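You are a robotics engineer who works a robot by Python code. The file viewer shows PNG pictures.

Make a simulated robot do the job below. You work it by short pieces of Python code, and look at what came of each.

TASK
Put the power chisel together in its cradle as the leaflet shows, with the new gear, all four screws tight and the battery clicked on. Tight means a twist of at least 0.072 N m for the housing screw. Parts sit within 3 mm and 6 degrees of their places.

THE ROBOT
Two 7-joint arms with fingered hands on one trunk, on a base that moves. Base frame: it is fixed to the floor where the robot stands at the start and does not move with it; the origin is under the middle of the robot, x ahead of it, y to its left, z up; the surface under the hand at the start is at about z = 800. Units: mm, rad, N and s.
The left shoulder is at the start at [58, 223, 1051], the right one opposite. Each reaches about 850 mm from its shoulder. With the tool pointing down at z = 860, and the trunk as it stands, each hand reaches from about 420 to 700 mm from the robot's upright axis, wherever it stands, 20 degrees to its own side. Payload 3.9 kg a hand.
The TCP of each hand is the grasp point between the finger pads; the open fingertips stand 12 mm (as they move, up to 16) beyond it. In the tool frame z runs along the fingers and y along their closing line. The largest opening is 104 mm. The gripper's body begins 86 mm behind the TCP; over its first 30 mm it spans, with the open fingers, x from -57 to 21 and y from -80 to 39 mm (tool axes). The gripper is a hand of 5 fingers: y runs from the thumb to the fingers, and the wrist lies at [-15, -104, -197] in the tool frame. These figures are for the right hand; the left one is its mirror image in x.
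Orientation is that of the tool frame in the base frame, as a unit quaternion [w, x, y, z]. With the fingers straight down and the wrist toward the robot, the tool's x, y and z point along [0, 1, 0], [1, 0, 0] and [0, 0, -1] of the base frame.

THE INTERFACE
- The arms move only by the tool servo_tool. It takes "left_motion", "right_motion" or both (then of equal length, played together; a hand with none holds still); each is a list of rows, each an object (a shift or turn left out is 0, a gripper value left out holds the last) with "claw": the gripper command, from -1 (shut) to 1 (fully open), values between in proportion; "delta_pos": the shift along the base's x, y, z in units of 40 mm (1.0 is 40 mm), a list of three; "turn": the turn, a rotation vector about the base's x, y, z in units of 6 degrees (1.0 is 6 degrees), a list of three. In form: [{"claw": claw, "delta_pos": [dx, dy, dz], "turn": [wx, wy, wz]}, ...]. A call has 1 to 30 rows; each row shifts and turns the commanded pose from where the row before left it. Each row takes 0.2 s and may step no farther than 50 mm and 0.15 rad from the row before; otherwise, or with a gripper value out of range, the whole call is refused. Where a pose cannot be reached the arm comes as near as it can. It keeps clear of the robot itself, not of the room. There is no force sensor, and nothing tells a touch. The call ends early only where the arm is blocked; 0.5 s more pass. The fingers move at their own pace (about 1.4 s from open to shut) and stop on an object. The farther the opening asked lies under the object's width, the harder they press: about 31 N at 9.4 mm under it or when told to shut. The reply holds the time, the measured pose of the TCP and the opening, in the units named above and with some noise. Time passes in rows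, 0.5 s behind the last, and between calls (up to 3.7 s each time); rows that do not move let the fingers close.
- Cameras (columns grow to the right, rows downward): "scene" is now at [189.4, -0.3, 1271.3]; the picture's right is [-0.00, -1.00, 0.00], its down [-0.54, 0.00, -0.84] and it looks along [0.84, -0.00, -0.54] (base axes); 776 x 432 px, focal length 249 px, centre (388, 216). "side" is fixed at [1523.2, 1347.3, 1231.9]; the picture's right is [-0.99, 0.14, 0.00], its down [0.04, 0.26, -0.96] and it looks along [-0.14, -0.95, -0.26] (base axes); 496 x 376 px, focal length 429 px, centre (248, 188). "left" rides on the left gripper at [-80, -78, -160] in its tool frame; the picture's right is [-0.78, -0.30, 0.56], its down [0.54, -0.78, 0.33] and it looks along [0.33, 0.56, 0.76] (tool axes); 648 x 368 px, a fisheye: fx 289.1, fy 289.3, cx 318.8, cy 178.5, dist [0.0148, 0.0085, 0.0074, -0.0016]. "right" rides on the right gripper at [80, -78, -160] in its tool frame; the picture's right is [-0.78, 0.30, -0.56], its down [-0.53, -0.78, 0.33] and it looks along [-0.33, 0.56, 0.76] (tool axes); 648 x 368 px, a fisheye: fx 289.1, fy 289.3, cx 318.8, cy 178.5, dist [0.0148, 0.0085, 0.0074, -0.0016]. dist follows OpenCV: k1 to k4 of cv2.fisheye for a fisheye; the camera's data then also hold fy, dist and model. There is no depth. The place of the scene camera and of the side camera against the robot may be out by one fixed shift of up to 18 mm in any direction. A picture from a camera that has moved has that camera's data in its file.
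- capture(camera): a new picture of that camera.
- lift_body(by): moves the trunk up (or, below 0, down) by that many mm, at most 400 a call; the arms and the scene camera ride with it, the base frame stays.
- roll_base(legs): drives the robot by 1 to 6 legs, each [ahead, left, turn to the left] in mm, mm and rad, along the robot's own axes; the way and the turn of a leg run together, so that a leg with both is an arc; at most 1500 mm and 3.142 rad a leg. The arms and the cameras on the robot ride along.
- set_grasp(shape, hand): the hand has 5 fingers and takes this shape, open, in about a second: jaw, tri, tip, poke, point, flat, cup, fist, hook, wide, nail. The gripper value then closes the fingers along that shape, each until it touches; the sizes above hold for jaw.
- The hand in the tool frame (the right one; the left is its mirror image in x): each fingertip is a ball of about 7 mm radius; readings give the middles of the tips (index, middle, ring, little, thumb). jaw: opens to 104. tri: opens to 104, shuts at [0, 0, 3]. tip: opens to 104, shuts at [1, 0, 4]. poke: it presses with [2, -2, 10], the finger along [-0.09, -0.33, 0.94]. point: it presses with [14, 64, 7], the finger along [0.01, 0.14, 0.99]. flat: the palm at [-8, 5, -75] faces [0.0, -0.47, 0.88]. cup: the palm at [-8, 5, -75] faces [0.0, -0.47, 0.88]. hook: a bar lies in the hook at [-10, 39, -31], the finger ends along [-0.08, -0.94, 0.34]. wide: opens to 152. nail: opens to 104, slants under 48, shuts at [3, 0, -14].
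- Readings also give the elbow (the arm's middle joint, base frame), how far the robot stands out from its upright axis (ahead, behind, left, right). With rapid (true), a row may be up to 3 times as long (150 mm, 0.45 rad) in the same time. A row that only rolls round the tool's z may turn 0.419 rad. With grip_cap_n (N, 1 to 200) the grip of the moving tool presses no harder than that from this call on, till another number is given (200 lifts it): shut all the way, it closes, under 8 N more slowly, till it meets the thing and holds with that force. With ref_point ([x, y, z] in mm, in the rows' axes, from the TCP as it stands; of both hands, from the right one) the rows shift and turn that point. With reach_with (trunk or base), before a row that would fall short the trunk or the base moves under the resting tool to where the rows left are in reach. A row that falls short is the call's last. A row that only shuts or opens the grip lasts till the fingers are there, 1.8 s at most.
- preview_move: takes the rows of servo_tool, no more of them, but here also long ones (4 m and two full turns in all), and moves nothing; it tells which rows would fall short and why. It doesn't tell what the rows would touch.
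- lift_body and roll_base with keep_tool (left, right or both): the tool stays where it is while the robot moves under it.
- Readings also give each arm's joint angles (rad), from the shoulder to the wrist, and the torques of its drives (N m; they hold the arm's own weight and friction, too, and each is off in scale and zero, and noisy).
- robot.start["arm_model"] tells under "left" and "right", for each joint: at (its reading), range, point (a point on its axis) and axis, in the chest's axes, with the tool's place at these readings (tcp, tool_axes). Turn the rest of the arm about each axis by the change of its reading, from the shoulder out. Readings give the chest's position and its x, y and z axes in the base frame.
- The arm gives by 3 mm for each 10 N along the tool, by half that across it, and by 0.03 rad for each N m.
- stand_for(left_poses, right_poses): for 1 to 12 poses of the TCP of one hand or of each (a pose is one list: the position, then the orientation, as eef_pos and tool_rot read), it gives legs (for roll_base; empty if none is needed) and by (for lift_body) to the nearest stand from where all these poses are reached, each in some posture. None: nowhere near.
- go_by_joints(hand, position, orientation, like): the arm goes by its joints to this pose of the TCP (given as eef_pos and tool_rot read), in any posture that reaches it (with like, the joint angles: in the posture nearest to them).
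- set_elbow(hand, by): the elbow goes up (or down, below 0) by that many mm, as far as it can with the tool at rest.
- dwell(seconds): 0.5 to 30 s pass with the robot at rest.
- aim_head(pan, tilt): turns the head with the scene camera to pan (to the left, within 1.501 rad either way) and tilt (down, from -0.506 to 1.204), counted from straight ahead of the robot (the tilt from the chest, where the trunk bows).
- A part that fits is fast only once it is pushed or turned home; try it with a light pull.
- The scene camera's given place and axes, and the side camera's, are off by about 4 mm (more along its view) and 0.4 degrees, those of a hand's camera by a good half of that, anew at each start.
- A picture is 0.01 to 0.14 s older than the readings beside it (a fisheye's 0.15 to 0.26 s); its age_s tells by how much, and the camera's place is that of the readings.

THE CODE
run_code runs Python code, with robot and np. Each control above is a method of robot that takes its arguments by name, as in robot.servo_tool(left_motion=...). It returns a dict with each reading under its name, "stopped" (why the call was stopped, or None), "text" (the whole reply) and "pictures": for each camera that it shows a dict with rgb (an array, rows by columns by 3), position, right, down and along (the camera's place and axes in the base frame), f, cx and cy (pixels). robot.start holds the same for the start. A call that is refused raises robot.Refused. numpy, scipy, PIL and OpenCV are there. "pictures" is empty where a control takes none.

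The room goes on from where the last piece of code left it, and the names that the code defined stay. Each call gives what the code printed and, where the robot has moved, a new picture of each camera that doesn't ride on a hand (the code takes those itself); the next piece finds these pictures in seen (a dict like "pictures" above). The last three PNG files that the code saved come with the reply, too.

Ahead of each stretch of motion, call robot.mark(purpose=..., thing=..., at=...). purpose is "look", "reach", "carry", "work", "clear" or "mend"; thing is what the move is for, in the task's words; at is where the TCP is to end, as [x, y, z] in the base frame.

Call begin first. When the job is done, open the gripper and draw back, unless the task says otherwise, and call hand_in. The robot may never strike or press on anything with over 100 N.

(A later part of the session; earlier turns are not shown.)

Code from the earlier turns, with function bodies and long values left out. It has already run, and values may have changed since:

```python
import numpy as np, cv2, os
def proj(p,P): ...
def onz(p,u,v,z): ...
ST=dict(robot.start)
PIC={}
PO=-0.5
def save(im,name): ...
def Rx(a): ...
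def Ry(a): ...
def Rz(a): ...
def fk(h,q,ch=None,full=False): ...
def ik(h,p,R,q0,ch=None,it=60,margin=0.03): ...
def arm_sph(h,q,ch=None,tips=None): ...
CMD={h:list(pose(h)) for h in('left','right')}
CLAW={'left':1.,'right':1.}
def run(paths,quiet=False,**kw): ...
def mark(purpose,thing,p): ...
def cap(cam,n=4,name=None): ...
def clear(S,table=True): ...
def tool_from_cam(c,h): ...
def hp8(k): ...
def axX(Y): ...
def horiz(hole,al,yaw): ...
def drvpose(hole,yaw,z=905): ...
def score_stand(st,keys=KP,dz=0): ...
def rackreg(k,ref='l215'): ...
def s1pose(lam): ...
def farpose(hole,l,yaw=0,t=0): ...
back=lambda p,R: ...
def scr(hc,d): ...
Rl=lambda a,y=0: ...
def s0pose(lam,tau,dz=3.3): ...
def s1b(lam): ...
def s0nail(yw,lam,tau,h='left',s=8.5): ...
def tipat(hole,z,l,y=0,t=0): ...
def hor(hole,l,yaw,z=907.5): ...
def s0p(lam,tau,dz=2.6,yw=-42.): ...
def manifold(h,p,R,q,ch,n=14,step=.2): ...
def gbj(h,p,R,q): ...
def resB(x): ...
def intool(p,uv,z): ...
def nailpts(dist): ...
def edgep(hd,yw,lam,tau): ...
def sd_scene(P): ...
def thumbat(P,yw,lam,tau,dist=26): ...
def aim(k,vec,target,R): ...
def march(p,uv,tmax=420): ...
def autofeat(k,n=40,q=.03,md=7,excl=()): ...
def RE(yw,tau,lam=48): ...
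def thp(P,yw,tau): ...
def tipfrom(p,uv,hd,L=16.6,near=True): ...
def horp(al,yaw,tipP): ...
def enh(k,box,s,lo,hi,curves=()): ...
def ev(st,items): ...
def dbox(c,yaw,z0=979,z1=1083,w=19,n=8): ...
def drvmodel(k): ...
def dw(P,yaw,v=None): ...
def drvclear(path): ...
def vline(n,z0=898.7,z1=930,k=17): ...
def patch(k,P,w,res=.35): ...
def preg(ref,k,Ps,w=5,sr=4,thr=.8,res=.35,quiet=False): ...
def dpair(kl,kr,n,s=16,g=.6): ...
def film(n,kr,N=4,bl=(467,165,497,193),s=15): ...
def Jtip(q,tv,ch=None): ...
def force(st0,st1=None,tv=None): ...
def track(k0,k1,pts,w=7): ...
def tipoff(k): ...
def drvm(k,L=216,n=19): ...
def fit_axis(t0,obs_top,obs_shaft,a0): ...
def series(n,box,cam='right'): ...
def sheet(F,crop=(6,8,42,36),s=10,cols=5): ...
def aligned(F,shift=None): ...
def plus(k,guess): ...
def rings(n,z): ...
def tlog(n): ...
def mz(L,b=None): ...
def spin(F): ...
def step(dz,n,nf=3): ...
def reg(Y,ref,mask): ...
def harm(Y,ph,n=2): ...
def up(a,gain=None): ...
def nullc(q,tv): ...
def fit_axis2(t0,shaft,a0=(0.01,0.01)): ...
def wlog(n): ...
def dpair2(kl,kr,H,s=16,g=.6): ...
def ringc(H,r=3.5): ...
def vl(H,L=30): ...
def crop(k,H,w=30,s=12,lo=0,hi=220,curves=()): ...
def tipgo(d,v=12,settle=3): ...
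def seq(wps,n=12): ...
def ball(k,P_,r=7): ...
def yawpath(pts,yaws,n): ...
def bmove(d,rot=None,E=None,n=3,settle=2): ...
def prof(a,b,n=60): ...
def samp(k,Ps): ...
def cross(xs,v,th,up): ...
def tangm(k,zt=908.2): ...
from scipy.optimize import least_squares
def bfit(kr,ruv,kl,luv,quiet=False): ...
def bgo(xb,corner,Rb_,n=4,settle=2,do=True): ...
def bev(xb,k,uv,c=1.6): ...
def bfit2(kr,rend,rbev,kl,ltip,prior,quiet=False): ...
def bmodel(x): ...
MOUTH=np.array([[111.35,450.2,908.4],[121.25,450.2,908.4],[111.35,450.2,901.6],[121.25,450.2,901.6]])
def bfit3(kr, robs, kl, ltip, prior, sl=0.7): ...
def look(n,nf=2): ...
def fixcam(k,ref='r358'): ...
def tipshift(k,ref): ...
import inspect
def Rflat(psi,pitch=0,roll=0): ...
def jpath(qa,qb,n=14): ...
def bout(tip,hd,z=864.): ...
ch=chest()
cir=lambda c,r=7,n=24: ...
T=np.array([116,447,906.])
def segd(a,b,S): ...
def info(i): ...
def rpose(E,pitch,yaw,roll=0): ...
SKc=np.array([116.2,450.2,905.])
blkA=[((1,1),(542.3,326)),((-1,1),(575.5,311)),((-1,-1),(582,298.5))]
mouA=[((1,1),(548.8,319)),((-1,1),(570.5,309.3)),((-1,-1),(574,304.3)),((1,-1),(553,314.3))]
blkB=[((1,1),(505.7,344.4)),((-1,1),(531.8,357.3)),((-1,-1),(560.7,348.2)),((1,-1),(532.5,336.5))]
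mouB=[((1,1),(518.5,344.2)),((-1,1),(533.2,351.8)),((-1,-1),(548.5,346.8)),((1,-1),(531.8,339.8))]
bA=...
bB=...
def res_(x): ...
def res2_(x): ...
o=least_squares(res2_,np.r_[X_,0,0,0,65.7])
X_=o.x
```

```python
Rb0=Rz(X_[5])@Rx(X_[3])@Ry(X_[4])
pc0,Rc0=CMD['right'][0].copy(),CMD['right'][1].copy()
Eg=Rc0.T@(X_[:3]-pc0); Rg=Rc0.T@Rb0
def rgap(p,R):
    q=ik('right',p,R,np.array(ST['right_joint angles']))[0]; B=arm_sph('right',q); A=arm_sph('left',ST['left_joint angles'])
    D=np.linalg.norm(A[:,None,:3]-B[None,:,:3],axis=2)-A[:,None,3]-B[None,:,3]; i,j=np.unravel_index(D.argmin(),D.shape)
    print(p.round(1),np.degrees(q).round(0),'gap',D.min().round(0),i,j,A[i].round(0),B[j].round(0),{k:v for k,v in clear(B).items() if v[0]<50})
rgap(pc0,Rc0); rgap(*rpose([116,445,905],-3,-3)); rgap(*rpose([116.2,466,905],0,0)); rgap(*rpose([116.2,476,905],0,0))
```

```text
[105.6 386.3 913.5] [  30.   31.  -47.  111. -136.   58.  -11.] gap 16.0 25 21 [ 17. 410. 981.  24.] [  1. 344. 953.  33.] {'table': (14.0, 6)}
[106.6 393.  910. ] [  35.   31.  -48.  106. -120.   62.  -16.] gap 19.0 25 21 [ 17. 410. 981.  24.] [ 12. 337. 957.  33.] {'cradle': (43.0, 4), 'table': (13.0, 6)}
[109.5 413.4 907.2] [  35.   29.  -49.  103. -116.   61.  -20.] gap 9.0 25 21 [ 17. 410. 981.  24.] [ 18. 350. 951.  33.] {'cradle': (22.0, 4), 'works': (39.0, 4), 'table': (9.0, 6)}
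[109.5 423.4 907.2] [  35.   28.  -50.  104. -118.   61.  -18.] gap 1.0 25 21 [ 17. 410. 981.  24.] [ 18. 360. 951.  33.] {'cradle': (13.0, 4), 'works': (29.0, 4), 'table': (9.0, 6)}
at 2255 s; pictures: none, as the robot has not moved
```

```python
def camshift(k,pa,Ra,pb,Rb):
    d=dict(PIC[k]); M=Rb@Ra.T
    d['position']=pb+M@(np.array(d['position'])-pa)
    for n in ('right','down','along'): d[n]=M@np.array(d[n])
    return d
print({k:type(v) for k,v in PIC['r385'].items()})
def rmove(E,pitch,yaw,roll=0,n=3,settle=3,**kw):
    global BP
    t0=np.r_[BP]; t1=np.r_[E,pitch,yaw,roll]; rows=[]
    for t in np.arange(1,n+1)/n:
        x=t0+(t1-t0)*t; rows.append((*rpose(x[:3],x[3],x[4],x[5]),CLAW['right']))
    BP=t1; return run({'right':rows+[rows[-1]]*settle},**kw)
BP=np.r_[X_[:3],X_[3],X_[5],X_[4]]
mark('carry','blade',rpose([116,444.5,905],-3,-3)[0])
rmove([116.0,444.5,905.0],-3,-3,0,n=6,settle=3)
def wire(x):
    Rb=Rz(x[4])@Rx(x[3])@Ry(x[5]); w,L,t=X_[6:9]; C=[]
    for sx,sz in ((1,1),(-1,1),(-1,-1)): C.append(np.linspace([sx*w,-L,sz*t],[sx*w,0,sz*t],14))
    for y in (0,-L): C.append(np.linspace([w,y,t],[-w,y,t],6)); C.append(np.linspace([-w,y,t],[-w,y,-t],4))
    return x[:3]+np.vstack(C)@Rb.T
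def fixl(k,ref='l423'):
    d=dict(PIC[ref]); d['rgb']=PIC[k]['rgb']; PIC[k+'f']=d; return k+'f'
MO=SKc+np.array([[sx*5.16,0,sz*3.34] for sx in (1,-1) for sz in (1,-1)]+[[sx*8.19,0,sz*6.68] for sx in (1,-1) for sz in (1,-1)])
def look2(n):
    cap('left',2,'l%d'%n); cap('right',1,'r%d'%(n-38)); k=fixl('l%d'%n); oB=X_[16:19]
    save(np.hstack([enh(k,(495,240,570,368),7,10,190,[wire(BP)+oB,MO+oB]),enh(k,(500,312,564,368),16,0,150,[wire(BP)+oB,MO+oB])]),'a.png')
    print(ST['right_fingertips'])
look2(424)
```

```text
{'position': <class 'numpy.ndarray'>, 'right': <class 'numpy.ndarray'>, 'down': <class 'numpy.ndarray'>, 'along': <class 'numpy.ndarray'>, 'f': <class 'float'>, 'cx': <class 'float'>, 'cy': <class 'float'>, 'fy': <class 'float'>, 'dist': <class 'numpy.ndarray'>, 'model': <class 'str'>, 'age_s': <class 'float'>, 'rgb': <class 'numpy.ndarray'>, 'st': <class 'dict'>, 'cam': <class 'str'>, 'raw': <class 'dict'>}
right at [105.8  391.84 910.4 ] rot [  96.43   34.49 -113.1 ] err [-0.8  -0.65  0.41] [-0.12, -0.13, 0.03] open 4.9 q [  34.   31.  -47.  106. -121.   62.  -17.] elbow [-326.  193.  980.] t 2257.0
[[8.2, 6.8, 3.3], [-7.5, 7.1, 3.0], [-25.2, -4.2, -66.8], [-36.6, -5.0, -70.9], [0.3, -6.7, 2.7]]
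at 2257 s; pictures: scene, side, a.png
```

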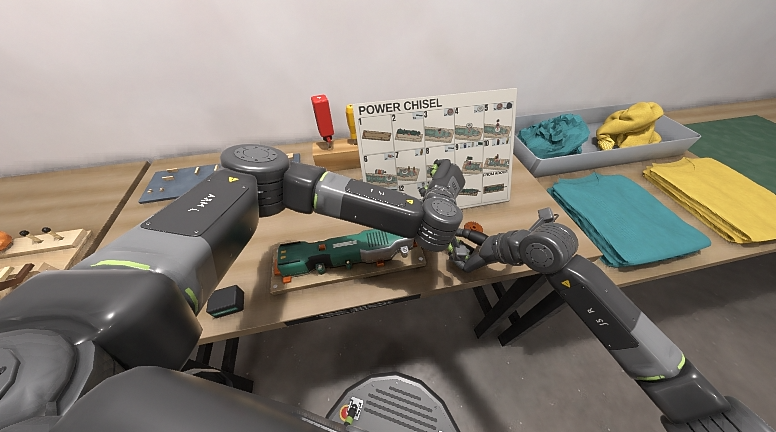

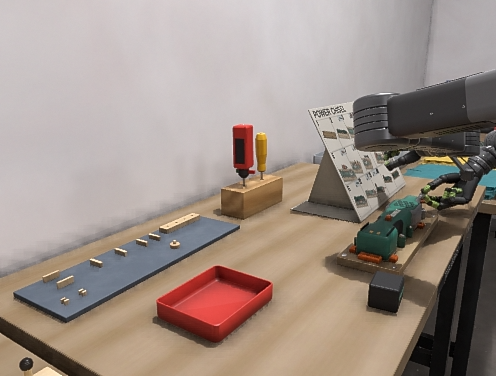

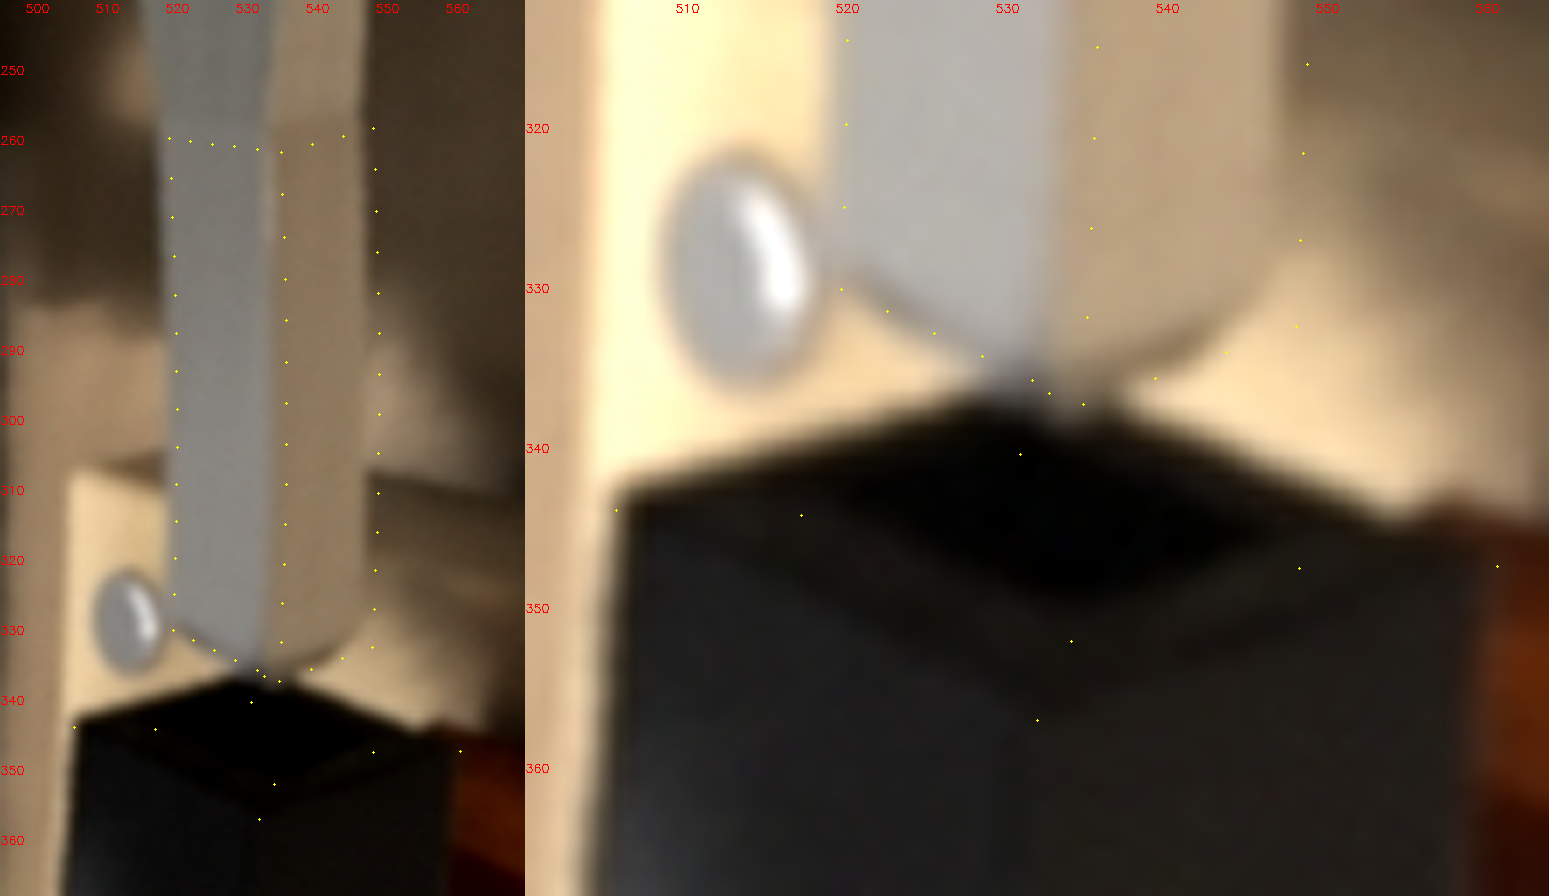

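```python
PF=np.array([onz(PIC['r385'],372,293,905),onz(PIC['r385'],319.5,286,905),onz(PIC['r385'],324,301,923),onz(PIC['r385'],345,303,923),onz(PIC['r385'],289,239,878),onz(PIC['r385'],398,306,886)])
print(PF.round(1))
def rdev(k):
    d=camshift('r385',pc0,Rc0,*CMD['right']); src=proj(PIC['r385'],PF).astype(np.float32); g=proj(d,PF).astype(np.float32)
    H=cv2.estimateAffinePartial2D(src,g)[0]; a=cv2.warpAffine(hp8('r385'),H,(648,368)); s2=(src@H[:,:2].T+H[:,2]).astype(np.float32)
    u,st_,er=cv2.calcOpticalFlowPyrLK(a,hp8(k),s2[:,None]+PO,g[:,None].copy()+PO,winSize=(13,13),maxLevel=1,flags=cv2.OPTFLOW_USE_INITIAL_FLOW); u=u[:,0]-PO
    print((u-g).round(2).tolist(),er.ravel().round(0)); 
    J=np.array([(proj(d,T[None]+e)-proj(d,T[None]))[0] for e in np.eye(3)]).T; return d,u-g,J
d,du,Jr=rdev('r386'); print(Jr.round(2))
Jl=np.array([(proj(PIC['l423'],T[None]+e)-proj(PIC['l423'],T[None]))[0] for e in np.eye(3)]).T; print(Jl.round(2))
PIC['tmp']=dict(d); PIC['tmp']['rgb']=PIC['r386']['rgb']
save(np.hstack([enh('r385',(280,205,410,330),6,0,220,[PF]),enh('tmp',(280,205,410,330),6,0,220,[PF])]),'a.png')
```

```text
[[ 87.8 492.9 905. ]
 [142.7 493.3 905. ]
 [129.1 486.6 923. ]
 [106.8 482.9 923. ]
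 [172.4 453.  878. ]
 [ 74.3 562.6 886. ]]
[[-2.390000104904175, 0.18000000715255737], [-0.23999999463558197, -0.5699999928474426], [-0.47999998927116394, 0.07999999821186066], [-0.8500000238418579, -0.15000000596046448], [-0.550000011920929, -0.4399999976158142], [-0.49000000953674316, 2.619999885559082]] [19. 18. 14.  3.  5. 15.]
[[-1.14  0.3  -0.21]
 [-0.05  0.54  1.06]]
[[-1.64 -0.16 -2.1 ]
 [-0.68  2.56  0.6 ]]
at 2257 s; pictures: a.png
```

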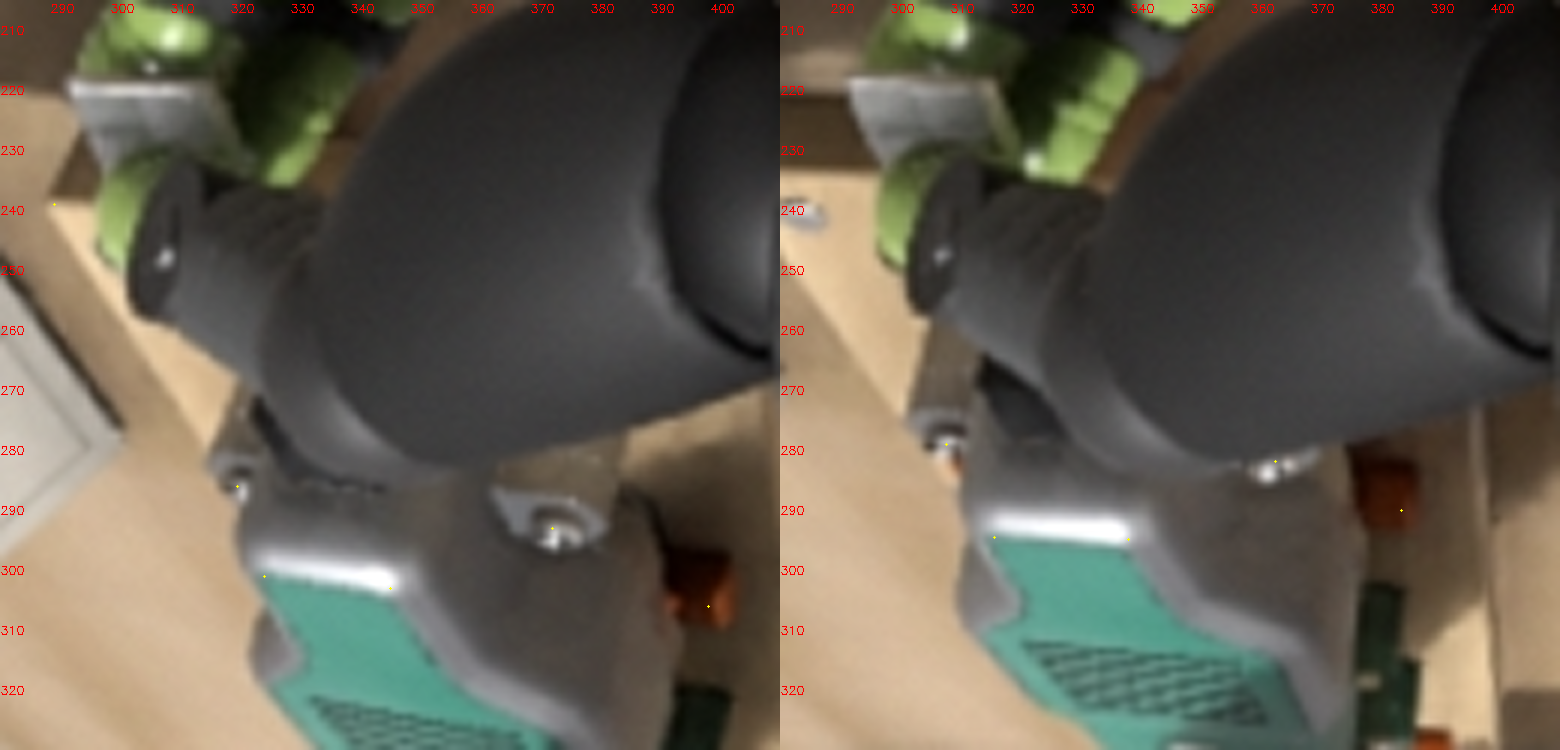

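```python
mark('work','blade',rpose([116.2,464,905],0,0)[0])
rmove([116.7,448.3,903.9],-3,-3,0,n=3,settle=3)
look2(425); d,du,Jr=rdev('r387')
```

```text
right at [107.17 396.44 908.  ] rot [  96.29   34.68 -112.95] err [-0.14  0.16 -0.89] [-0.1, -0.12, 0.26] open 4.9 q [  34.   30.  -48.  106. -121.   62.  -16.] elbow [-321.  196.  978.] t 2258.3
[[8.2, 6.8, 3.3], [-7.5, 7.1, 3.0], [-25.2, -4.2, -66.8], [-36.6, -5.0, -70.9], [0.3, -6.7, 2.7]]
[[-1.899999976158142, 0.12999999523162842], [0.5600000023841858, -0.9599999785423279], [-0.33000001311302185, 0.03999999910593033], [-0.46000000834465027, -0.17000000178813934], [-0.4300000071525574, -0.5899999737739563], [-0.4699999988079071, 1.100000023841858]] [19. 17. 15.  4.  6.  9.]
at 2258 s; pictures: scene, side, a.png
```

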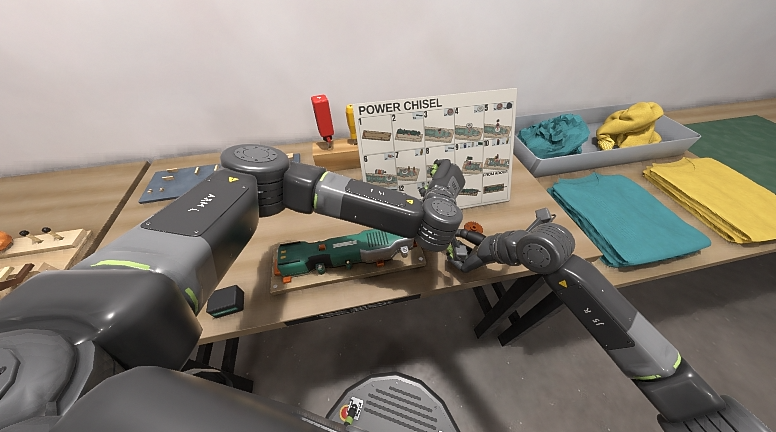

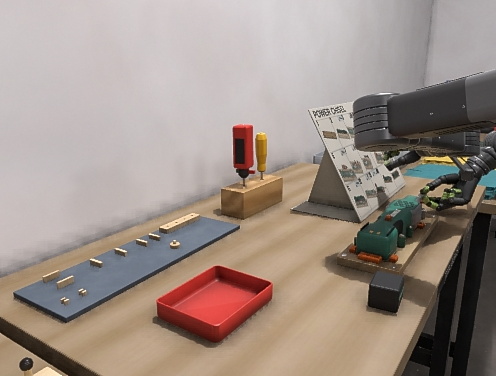

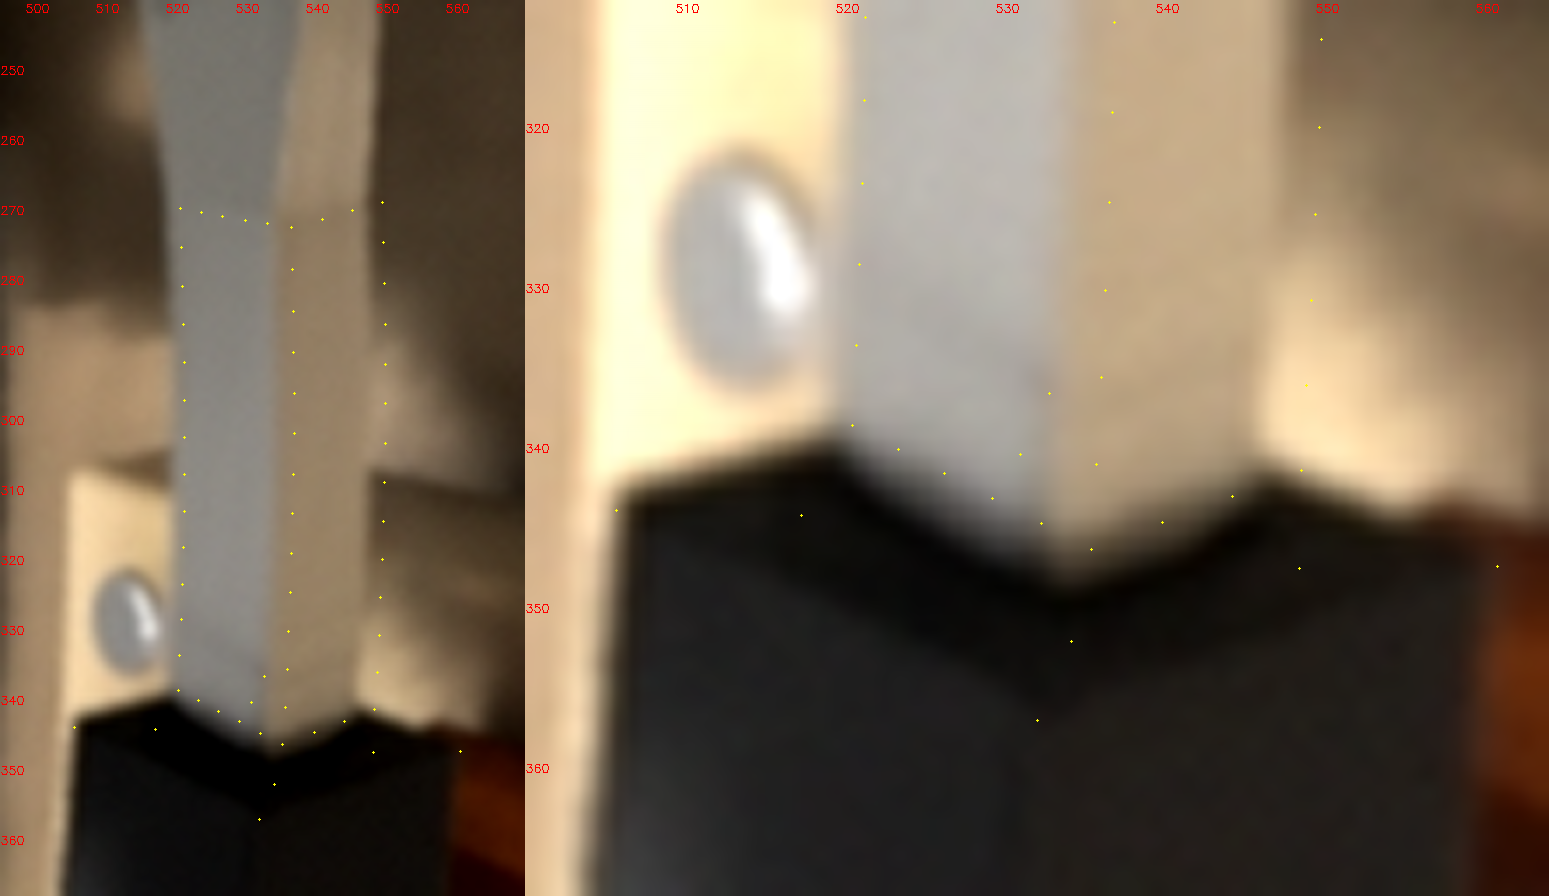

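```python
base=dict(ST)
rmove([116.7,452.5,903.8],-2.3,-2.3,0,n=4,settle=2)
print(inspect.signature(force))
look2(426)
```

```text
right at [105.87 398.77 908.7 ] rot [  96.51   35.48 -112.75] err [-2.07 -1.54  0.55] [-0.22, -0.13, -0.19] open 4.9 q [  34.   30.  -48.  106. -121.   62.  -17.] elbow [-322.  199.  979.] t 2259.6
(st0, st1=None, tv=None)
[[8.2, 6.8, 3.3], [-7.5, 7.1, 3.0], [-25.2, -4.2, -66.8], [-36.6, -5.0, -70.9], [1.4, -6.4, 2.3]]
at 2260 s; pictures: scene, side, a.png
```

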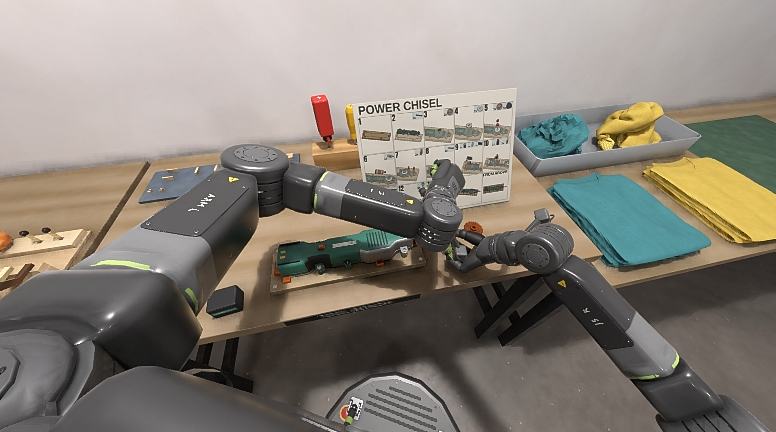

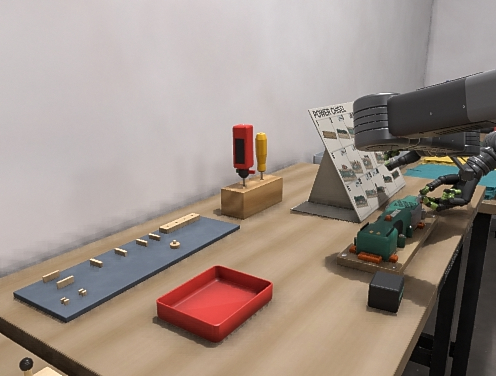

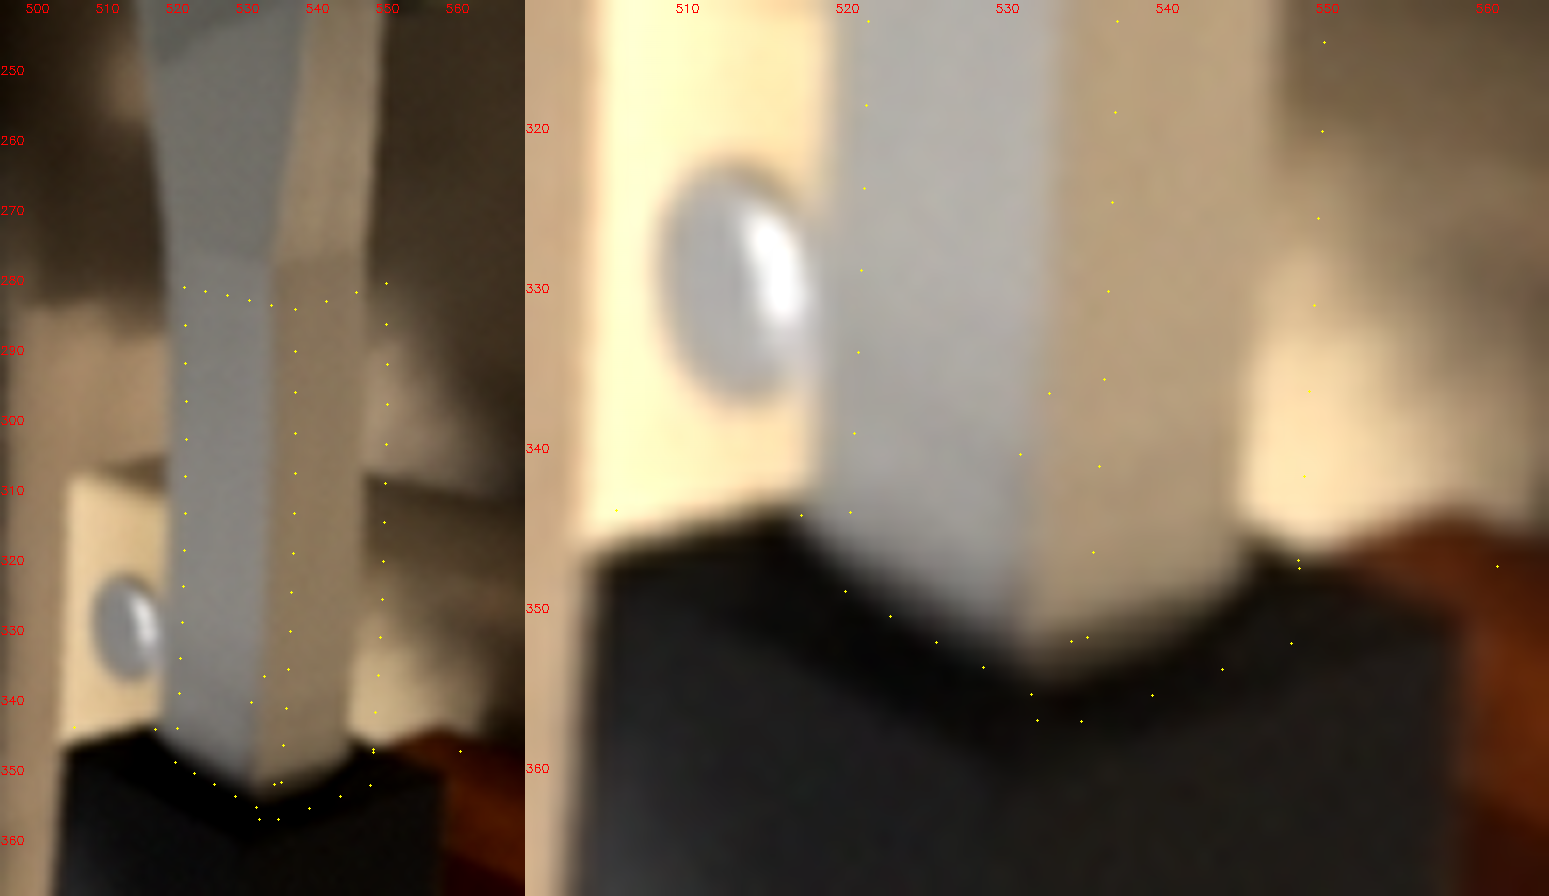

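```python
def edges(k,v,g):
    im=PIC[k]['rgb'].astype(float)**1.0; row=im[v-2:v+3].mean(0); out=[]
    for j,u0 in enumerate(g):
        s=row[:,0]-row[:,2] if j==1 else row[:,2]
        if j==2: s=row.mean(1)
        us=np.arange(int(round(u0))-3,int(round(u0))+4); gr=np.abs(s[us+1]-s[us-1]); i=gr.argmax(); w=np.maximum(gr-0.45*gr.max(),0)
        out.append((w*us).sum()/w.sum()-PO[0] if np.ndim(PO) else (w*us).sum()/w.sum()-PO)
    return np.array(out)
print(PO)
for k,g,vs in (('l423',(510.5,528,539.5),(248,256,264,272)),('l424',(518,533.3,547),(266,274,292,300)),('l425',(519.3,534,547.5),(276,292,300)),('l426',(518.5,533,546.5),(292,300))):
    E_=np.array([edges(k,v,g) for v in vs]); print(k,E_.round(1).tolist(),'top',np.diff(E_)[:,0].mean().round(2),'side',np.diff(E_)[:,1].mean().round(2))
def widths(x,v):
    Wp=proj(PIC['l423'],wire(x)+X_[16:19]); return np.array([np.interp(v,Wp[i*14:i*14+14,1],Wp[i*14:i*14+14,0]) for i in range(3)])
print('model l423',widths(np.r_[X_[:3],X_[3],X_[5],X_[4]],260).round(2))
for r in (-3,0,3): w=widths(np.r_[116.2,448.3,905,-3,-3,r],290); print(r,w.round(2),np.diff(w).round(2))
save(np.hstack([enh('r%d'%n,(284,205,334,245),8,0,255) for n in (382,385,387,388)]),'b.png')
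save(np.hstack([enh('l425',(498,328,566,368),11,5,70),enh('l426',(498,328,566,368),11,5,70)]),'a.png')
```

```text
-0.5
l423 [[510.2, 527.7, 539.7], [510.6, 528.1, 540.0], [511.1, 528.4, 540.3], [511.5, 528.6, 540.4]] top 17.34 side 11.92
l424 [[517.8, 533.3, 547.0], [518.1, 533.4, 547.1], [518.1, 533.8, 549.1], [519.2, 533.8, 547.4]] top 15.24 side 14.12
l425 [[519.0, 534.1, 547.7], [520.9, 534.4, 551.3], [520.0, 534.2, 549.4]] top 14.31 side 15.23
l426 [[519.0, 534.0, 547.5], [519.1, 533.9, 547.0]] top 14.88 side 13.27
model l423 [510.72 528.21 540.01]
-3 [519.55 536.33 548.94] [16.78 12.61]
0 [519.78 535.5  548.78] [15.72 13.27]
3 [520.05 534.68 548.57] [14.63 13.9 ]
at 2260 s; pictures: b.png, a.png
```

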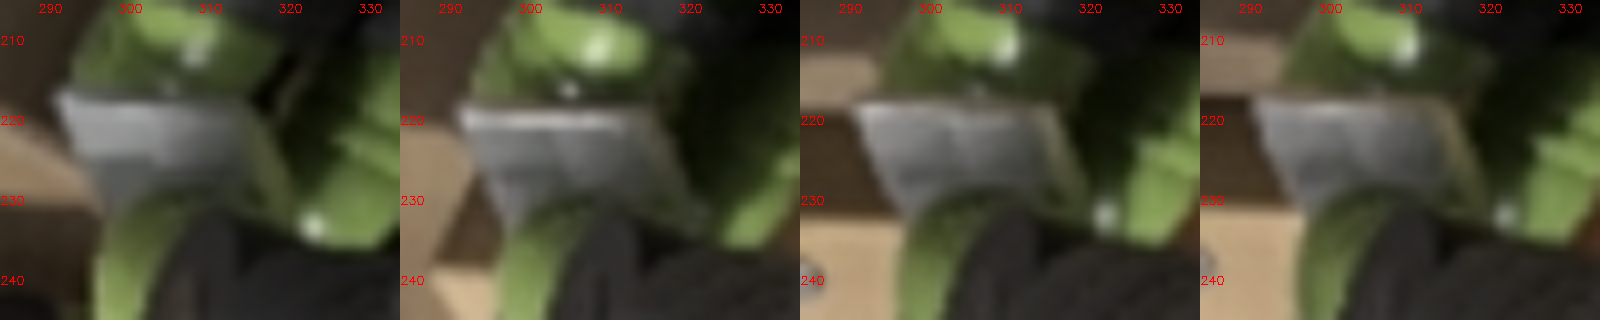

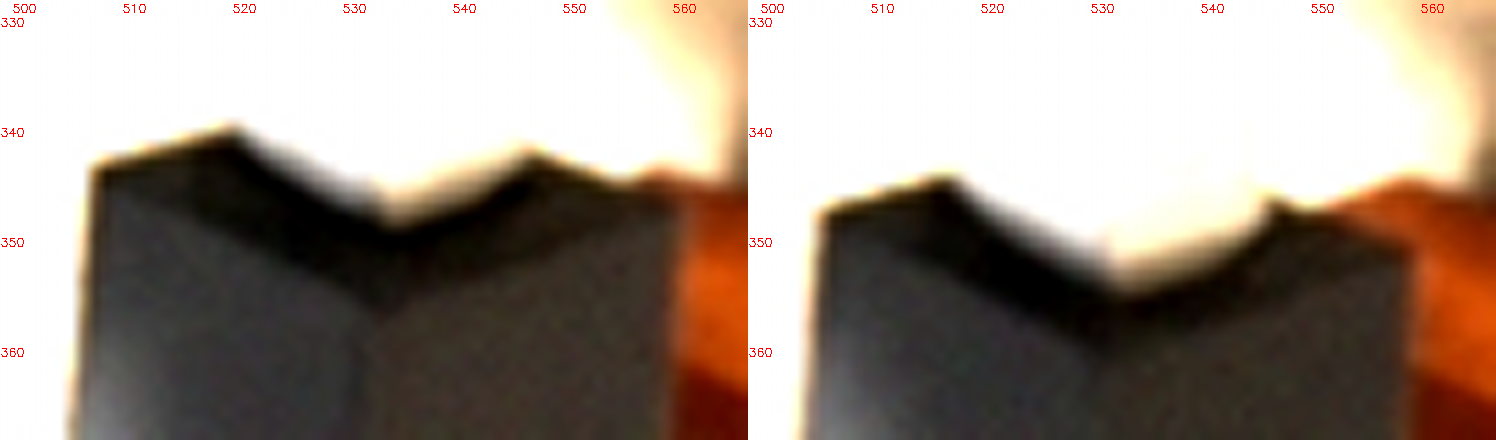

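```python
d,du,Jr=rdev('r388')
PIC['tmp']=dict(d); PIC['tmp']['rgb']=PIC['r388']['rgb']
save(np.hstack([enh('r387',(290,245,345,305),13,5,130),enh('r388',(290,245,345,305),13,5,130)]),'a.png')
print(np.array(ST['right_joint torques'])-np.array(base['right_joint torques']))
def forceR(st0,st1=None):
    st1=st1 or ST; q=np.array(st1['right_joint angles']); p,R,pts,axs=fk('right',q,ch,True)
    J=np.array([np.cross(axs[i],p-pts[i])/1000 for i in range(7)]); dt=np.array(st1['right_joint torques'])-np.array(st0['right_joint torques'])
    w=1/np.array([.5,.5,.3,.3,.1,.1,.1]); return np.linalg.lstsq(J*w[:,None],-dt*w,rcond=None)[0].round(1)
print(forceR(base))
```

```text
[[6.860000133514404, 7.659999847412109], [0.6499999761581421, 0.14000000059604645], [0.36000001430511475, 0.8500000238418579], [-0.12999999523162842, 0.5299999713897705], [0.36000001430511475, 0.47999998927116394], [0.4699999988079071, 2.430000066757202]] [30. 16. 15.  4.  6. 14.]
[-1.03 -1.68 -0.68  0.97  0.47 -0.09 -0.06]
[ 0.  -3.  -0.1]
at 2260 s; pictures: a.png
```

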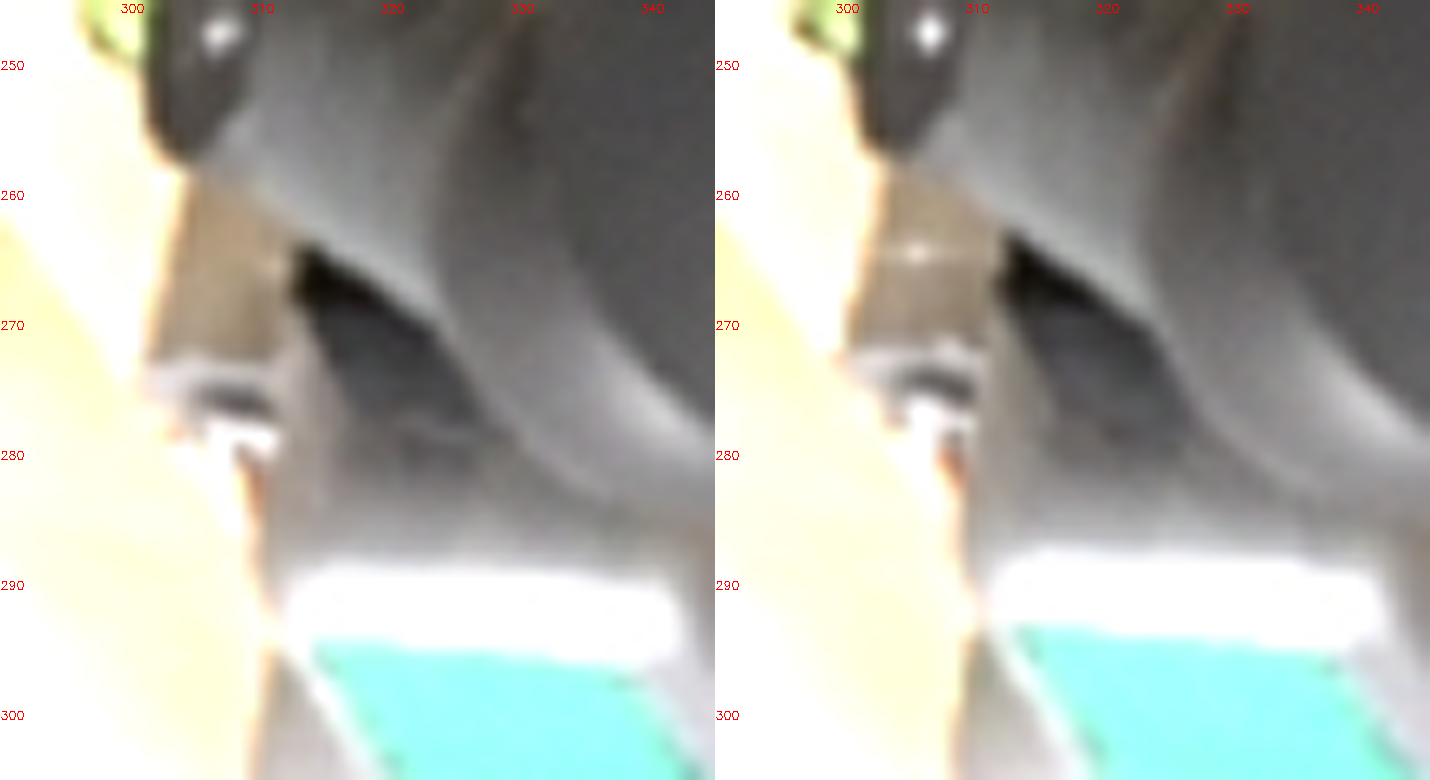

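```python
rmove([116.7,452.7,902.4],-2.3,-2.3,-1.8,n=4,settle=2)
look2(427); print(forceR(base))
```

```text
right at [107.8  399.17 906.4 ] rot [  97.95   35.08 -111.1 ] err [-0.07 -1.34 -0.14] [-0.03, 0.03, -0.16] open 4.9 q [  33.   30.  -48.  106. -121.   60.  -18.] elbow [-326.  200.  979.] t 2260.9
[[8.2, 6.8, 3.3], [-7.5, 7.1, 3.0], [-25.2, -4.2, -66.8], [-36.6, -5.0, -70.9], [1.4, -6.4, 2.3]]
[ 0.5 -2.9 -0.2]
at 2261 s; pictures: scene, side, a.png
```

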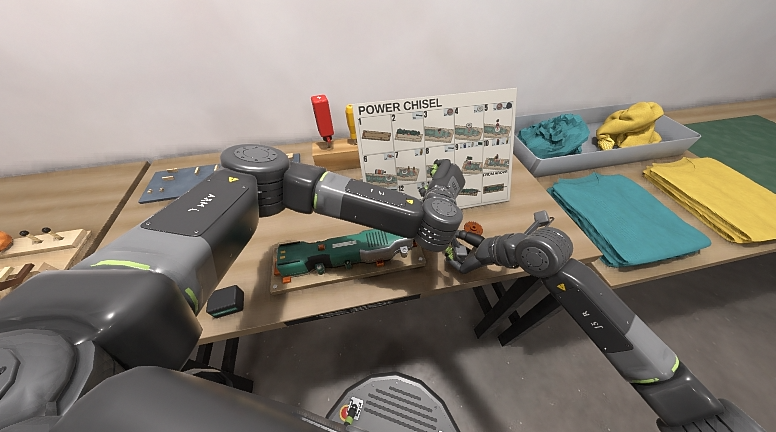

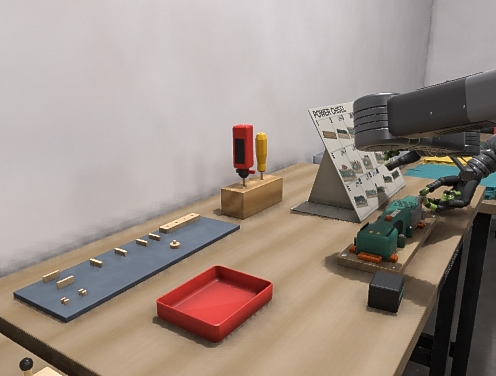

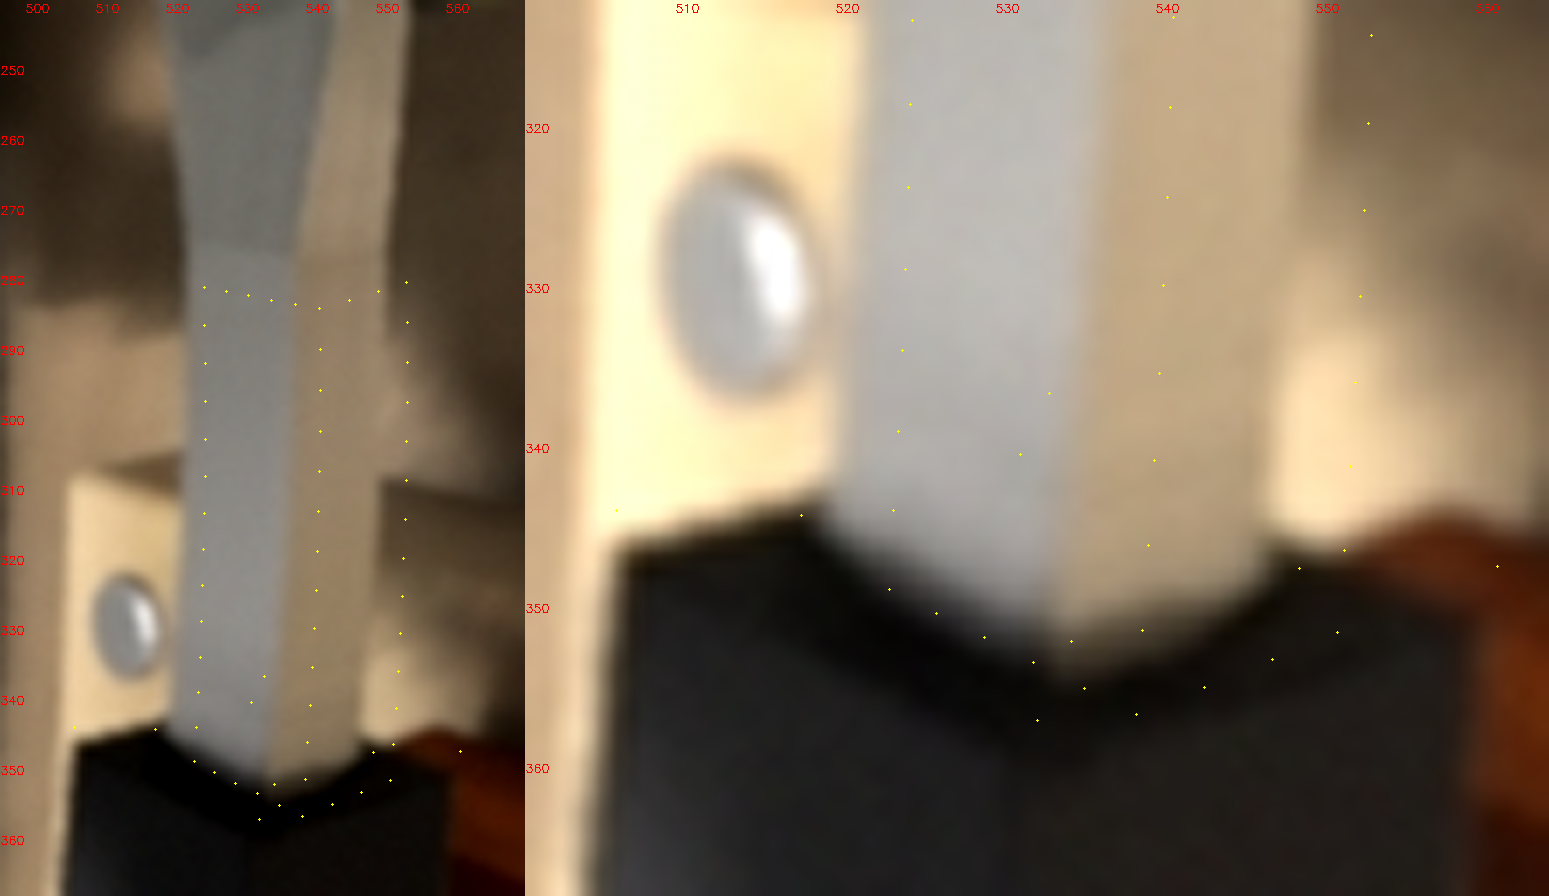

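```python
rmove([116.8,449.0,902.6],-3,-2.3,-1.8,n=2,settle=0)
rmove([117.0,447.8,901.4],-9.5,-2.3,-1.8,n=4,settle=3)
look2(428); print(forceR(base)); d,du,Jr=rdev('r390')
for v in (280,296,320): print(edges('l428',v,widths(BP,v)-[1.5,1.5,1.5]).round(1),widths(BP,v).round(1))
```

```text
right at [106.42 397.11 907.3 ] rot [  97.34   34.85 -111.13] err [-1.55  0.25 -0.08] [0.21, 0.21, 0.08] open 4.9 q [  33.   30.  -48.  106. -121.   60.  -19.] elbow [-325.  198.  978.] t 2261.6
right at [108.38 395.25 911.8 ] rot [  93.35   27.66 -110.89] err [ 0.17 -1.3  -0.29] [-0.0, -0.14, -0.03] open 4.9 q [  36.   30.  -50.  108. -128.   65.  -15.] elbow [-317.  195.  983.] t 2263.1
[[8.2, 6.8, 3.3], [-7.5, 7.1, 3.0], [-25.2, -4.2, -66.8], [-36.6, -5.0, -70.9], [1.4, -6.4, 2.3]]
[-1.2 -0.1  0.6]
[[-1.4299999475479126, 1.0], [0.23000000417232513, 0.7599999904632568], [-0.18000000715255737, 0.33000001311302185], [-0.6600000262260437, 0.5699999928474426], [-0.5299999713897705, 0.3499999940395355], [-0.9100000262260437, 1.690000057220459]] [11. 12. 13.  3.  8. 10.]
[519.3 534.6 548. ] [519.8 535.8 549. ]
[519.6 535.9 551.9] [521.7 537.5 550.6]
[522.3 537.5 551. ] [523.9 539.5 552.4]
at 2263 s; pictures: scene, side, a.png
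```

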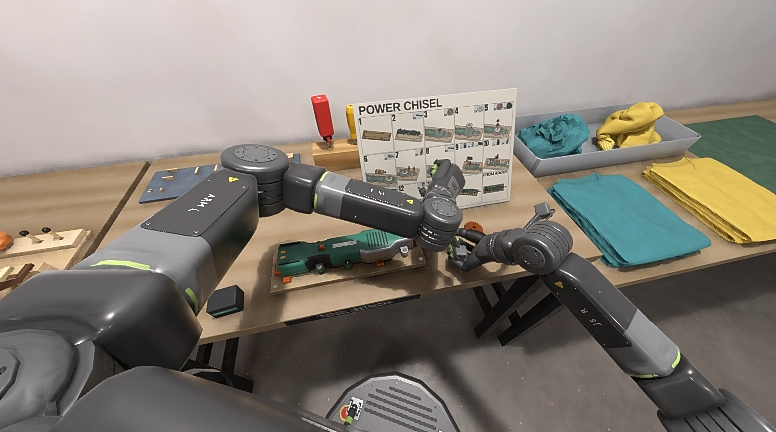

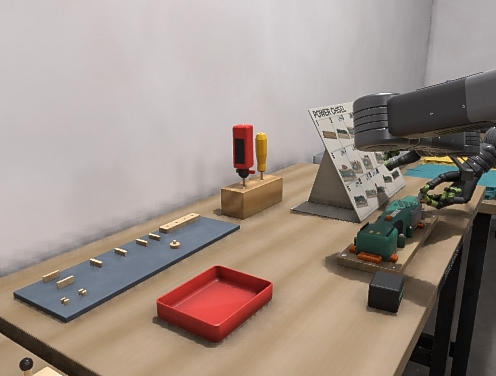

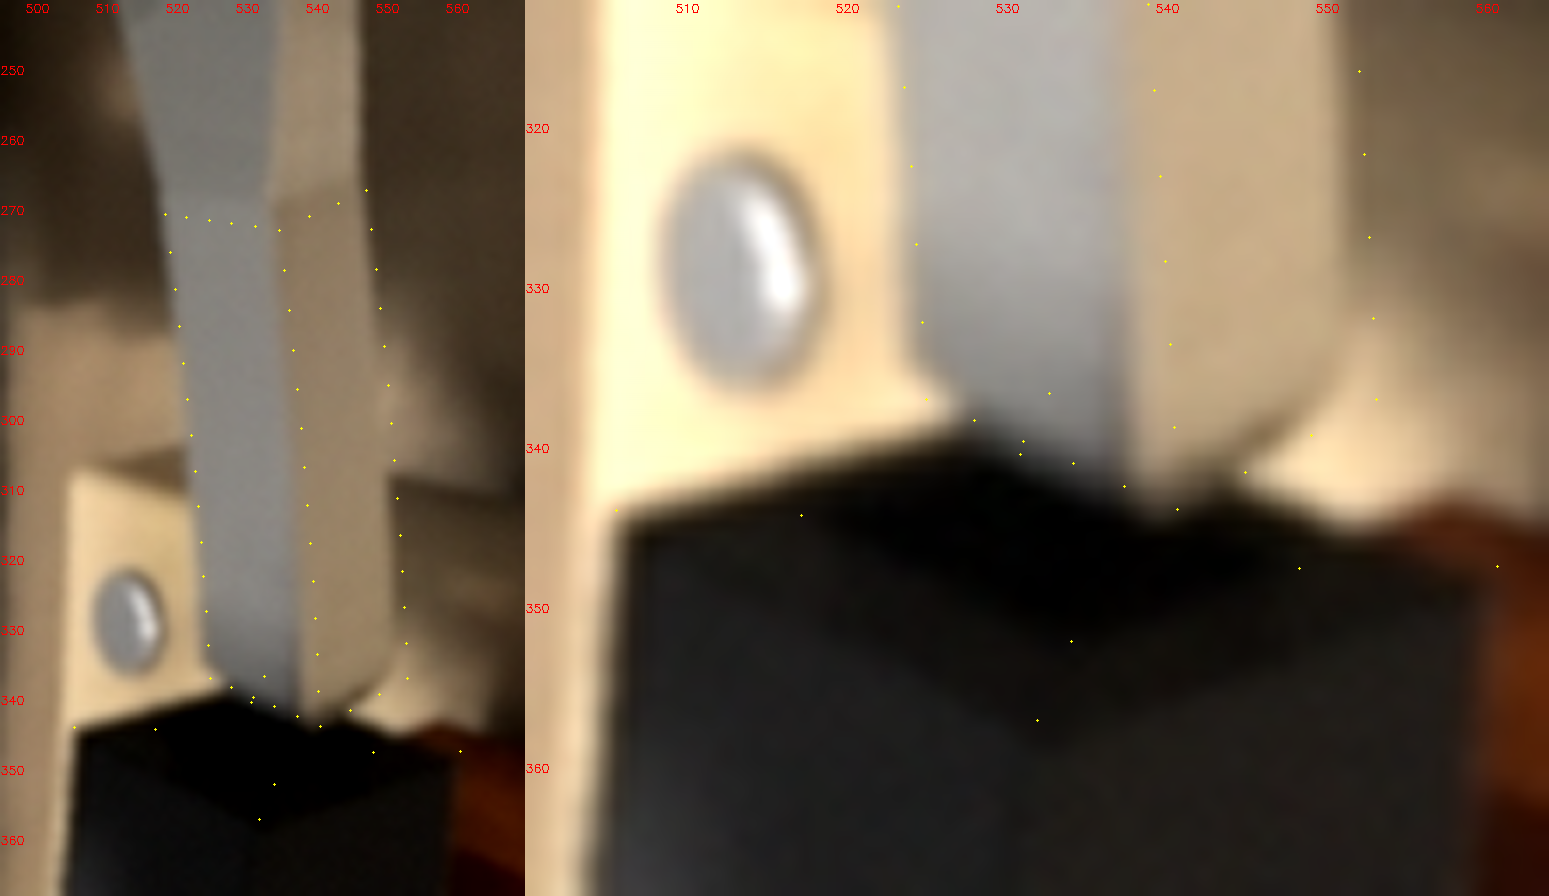

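```python
rmove([117.0,449.0,901.3],-9.5,-2.3,-1.8,n=2,settle=0,quiet=True)
rmove([117.0,450.3,902.7],-9.5,-2.3,-1.8,n=3,settle=3)
look2(429); print(forceR(base)); d,du,Jr=rdev('r391')
for v in (280,320): print(edges('l429',v,widths(BP,v)-[1.5,1.5,1.5]).round(1),widths(BP,v).round(1))
```

```text
right at [107.97 398.38 913.9 ] rot [  93.35   27.66 -110.89] err [-0.24 -0.66  0.51] [-0.0, -0.14, -0.03] open 4.9 q [  36.   30.  -50.  108. -128.   65.  -15.] elbow [-313.  198.  982.] t 2265.0
[[8.2, 6.8, 3.3], [-7.5, 7.1, 3.0], [-25.2, -4.2, -66.8], [-36.6, -5.0, -70.9], [1.4, -6.4, 2.3]]
[-1.5 -0.2  0.8]
[[-0.17000000178813934, 0.699999988079071], [1.2599999904632568, 0.46000000834465027], [0.47999998927116394, -0.23000000417232513], [0.6600000262260437, 0.1599999964237213], [0.7200000286102295, -0.0], [0.09000000357627869, 1.5299999713897705]] [10. 12. 12.  3.  7. 11.]
[513.2 528.8 541.9] [516.3 532.2 545.6]
[517.3 531.8 545.8] [520.5 535.9 549.1]
at 2265 s; pictures: scene, side, a.png
```

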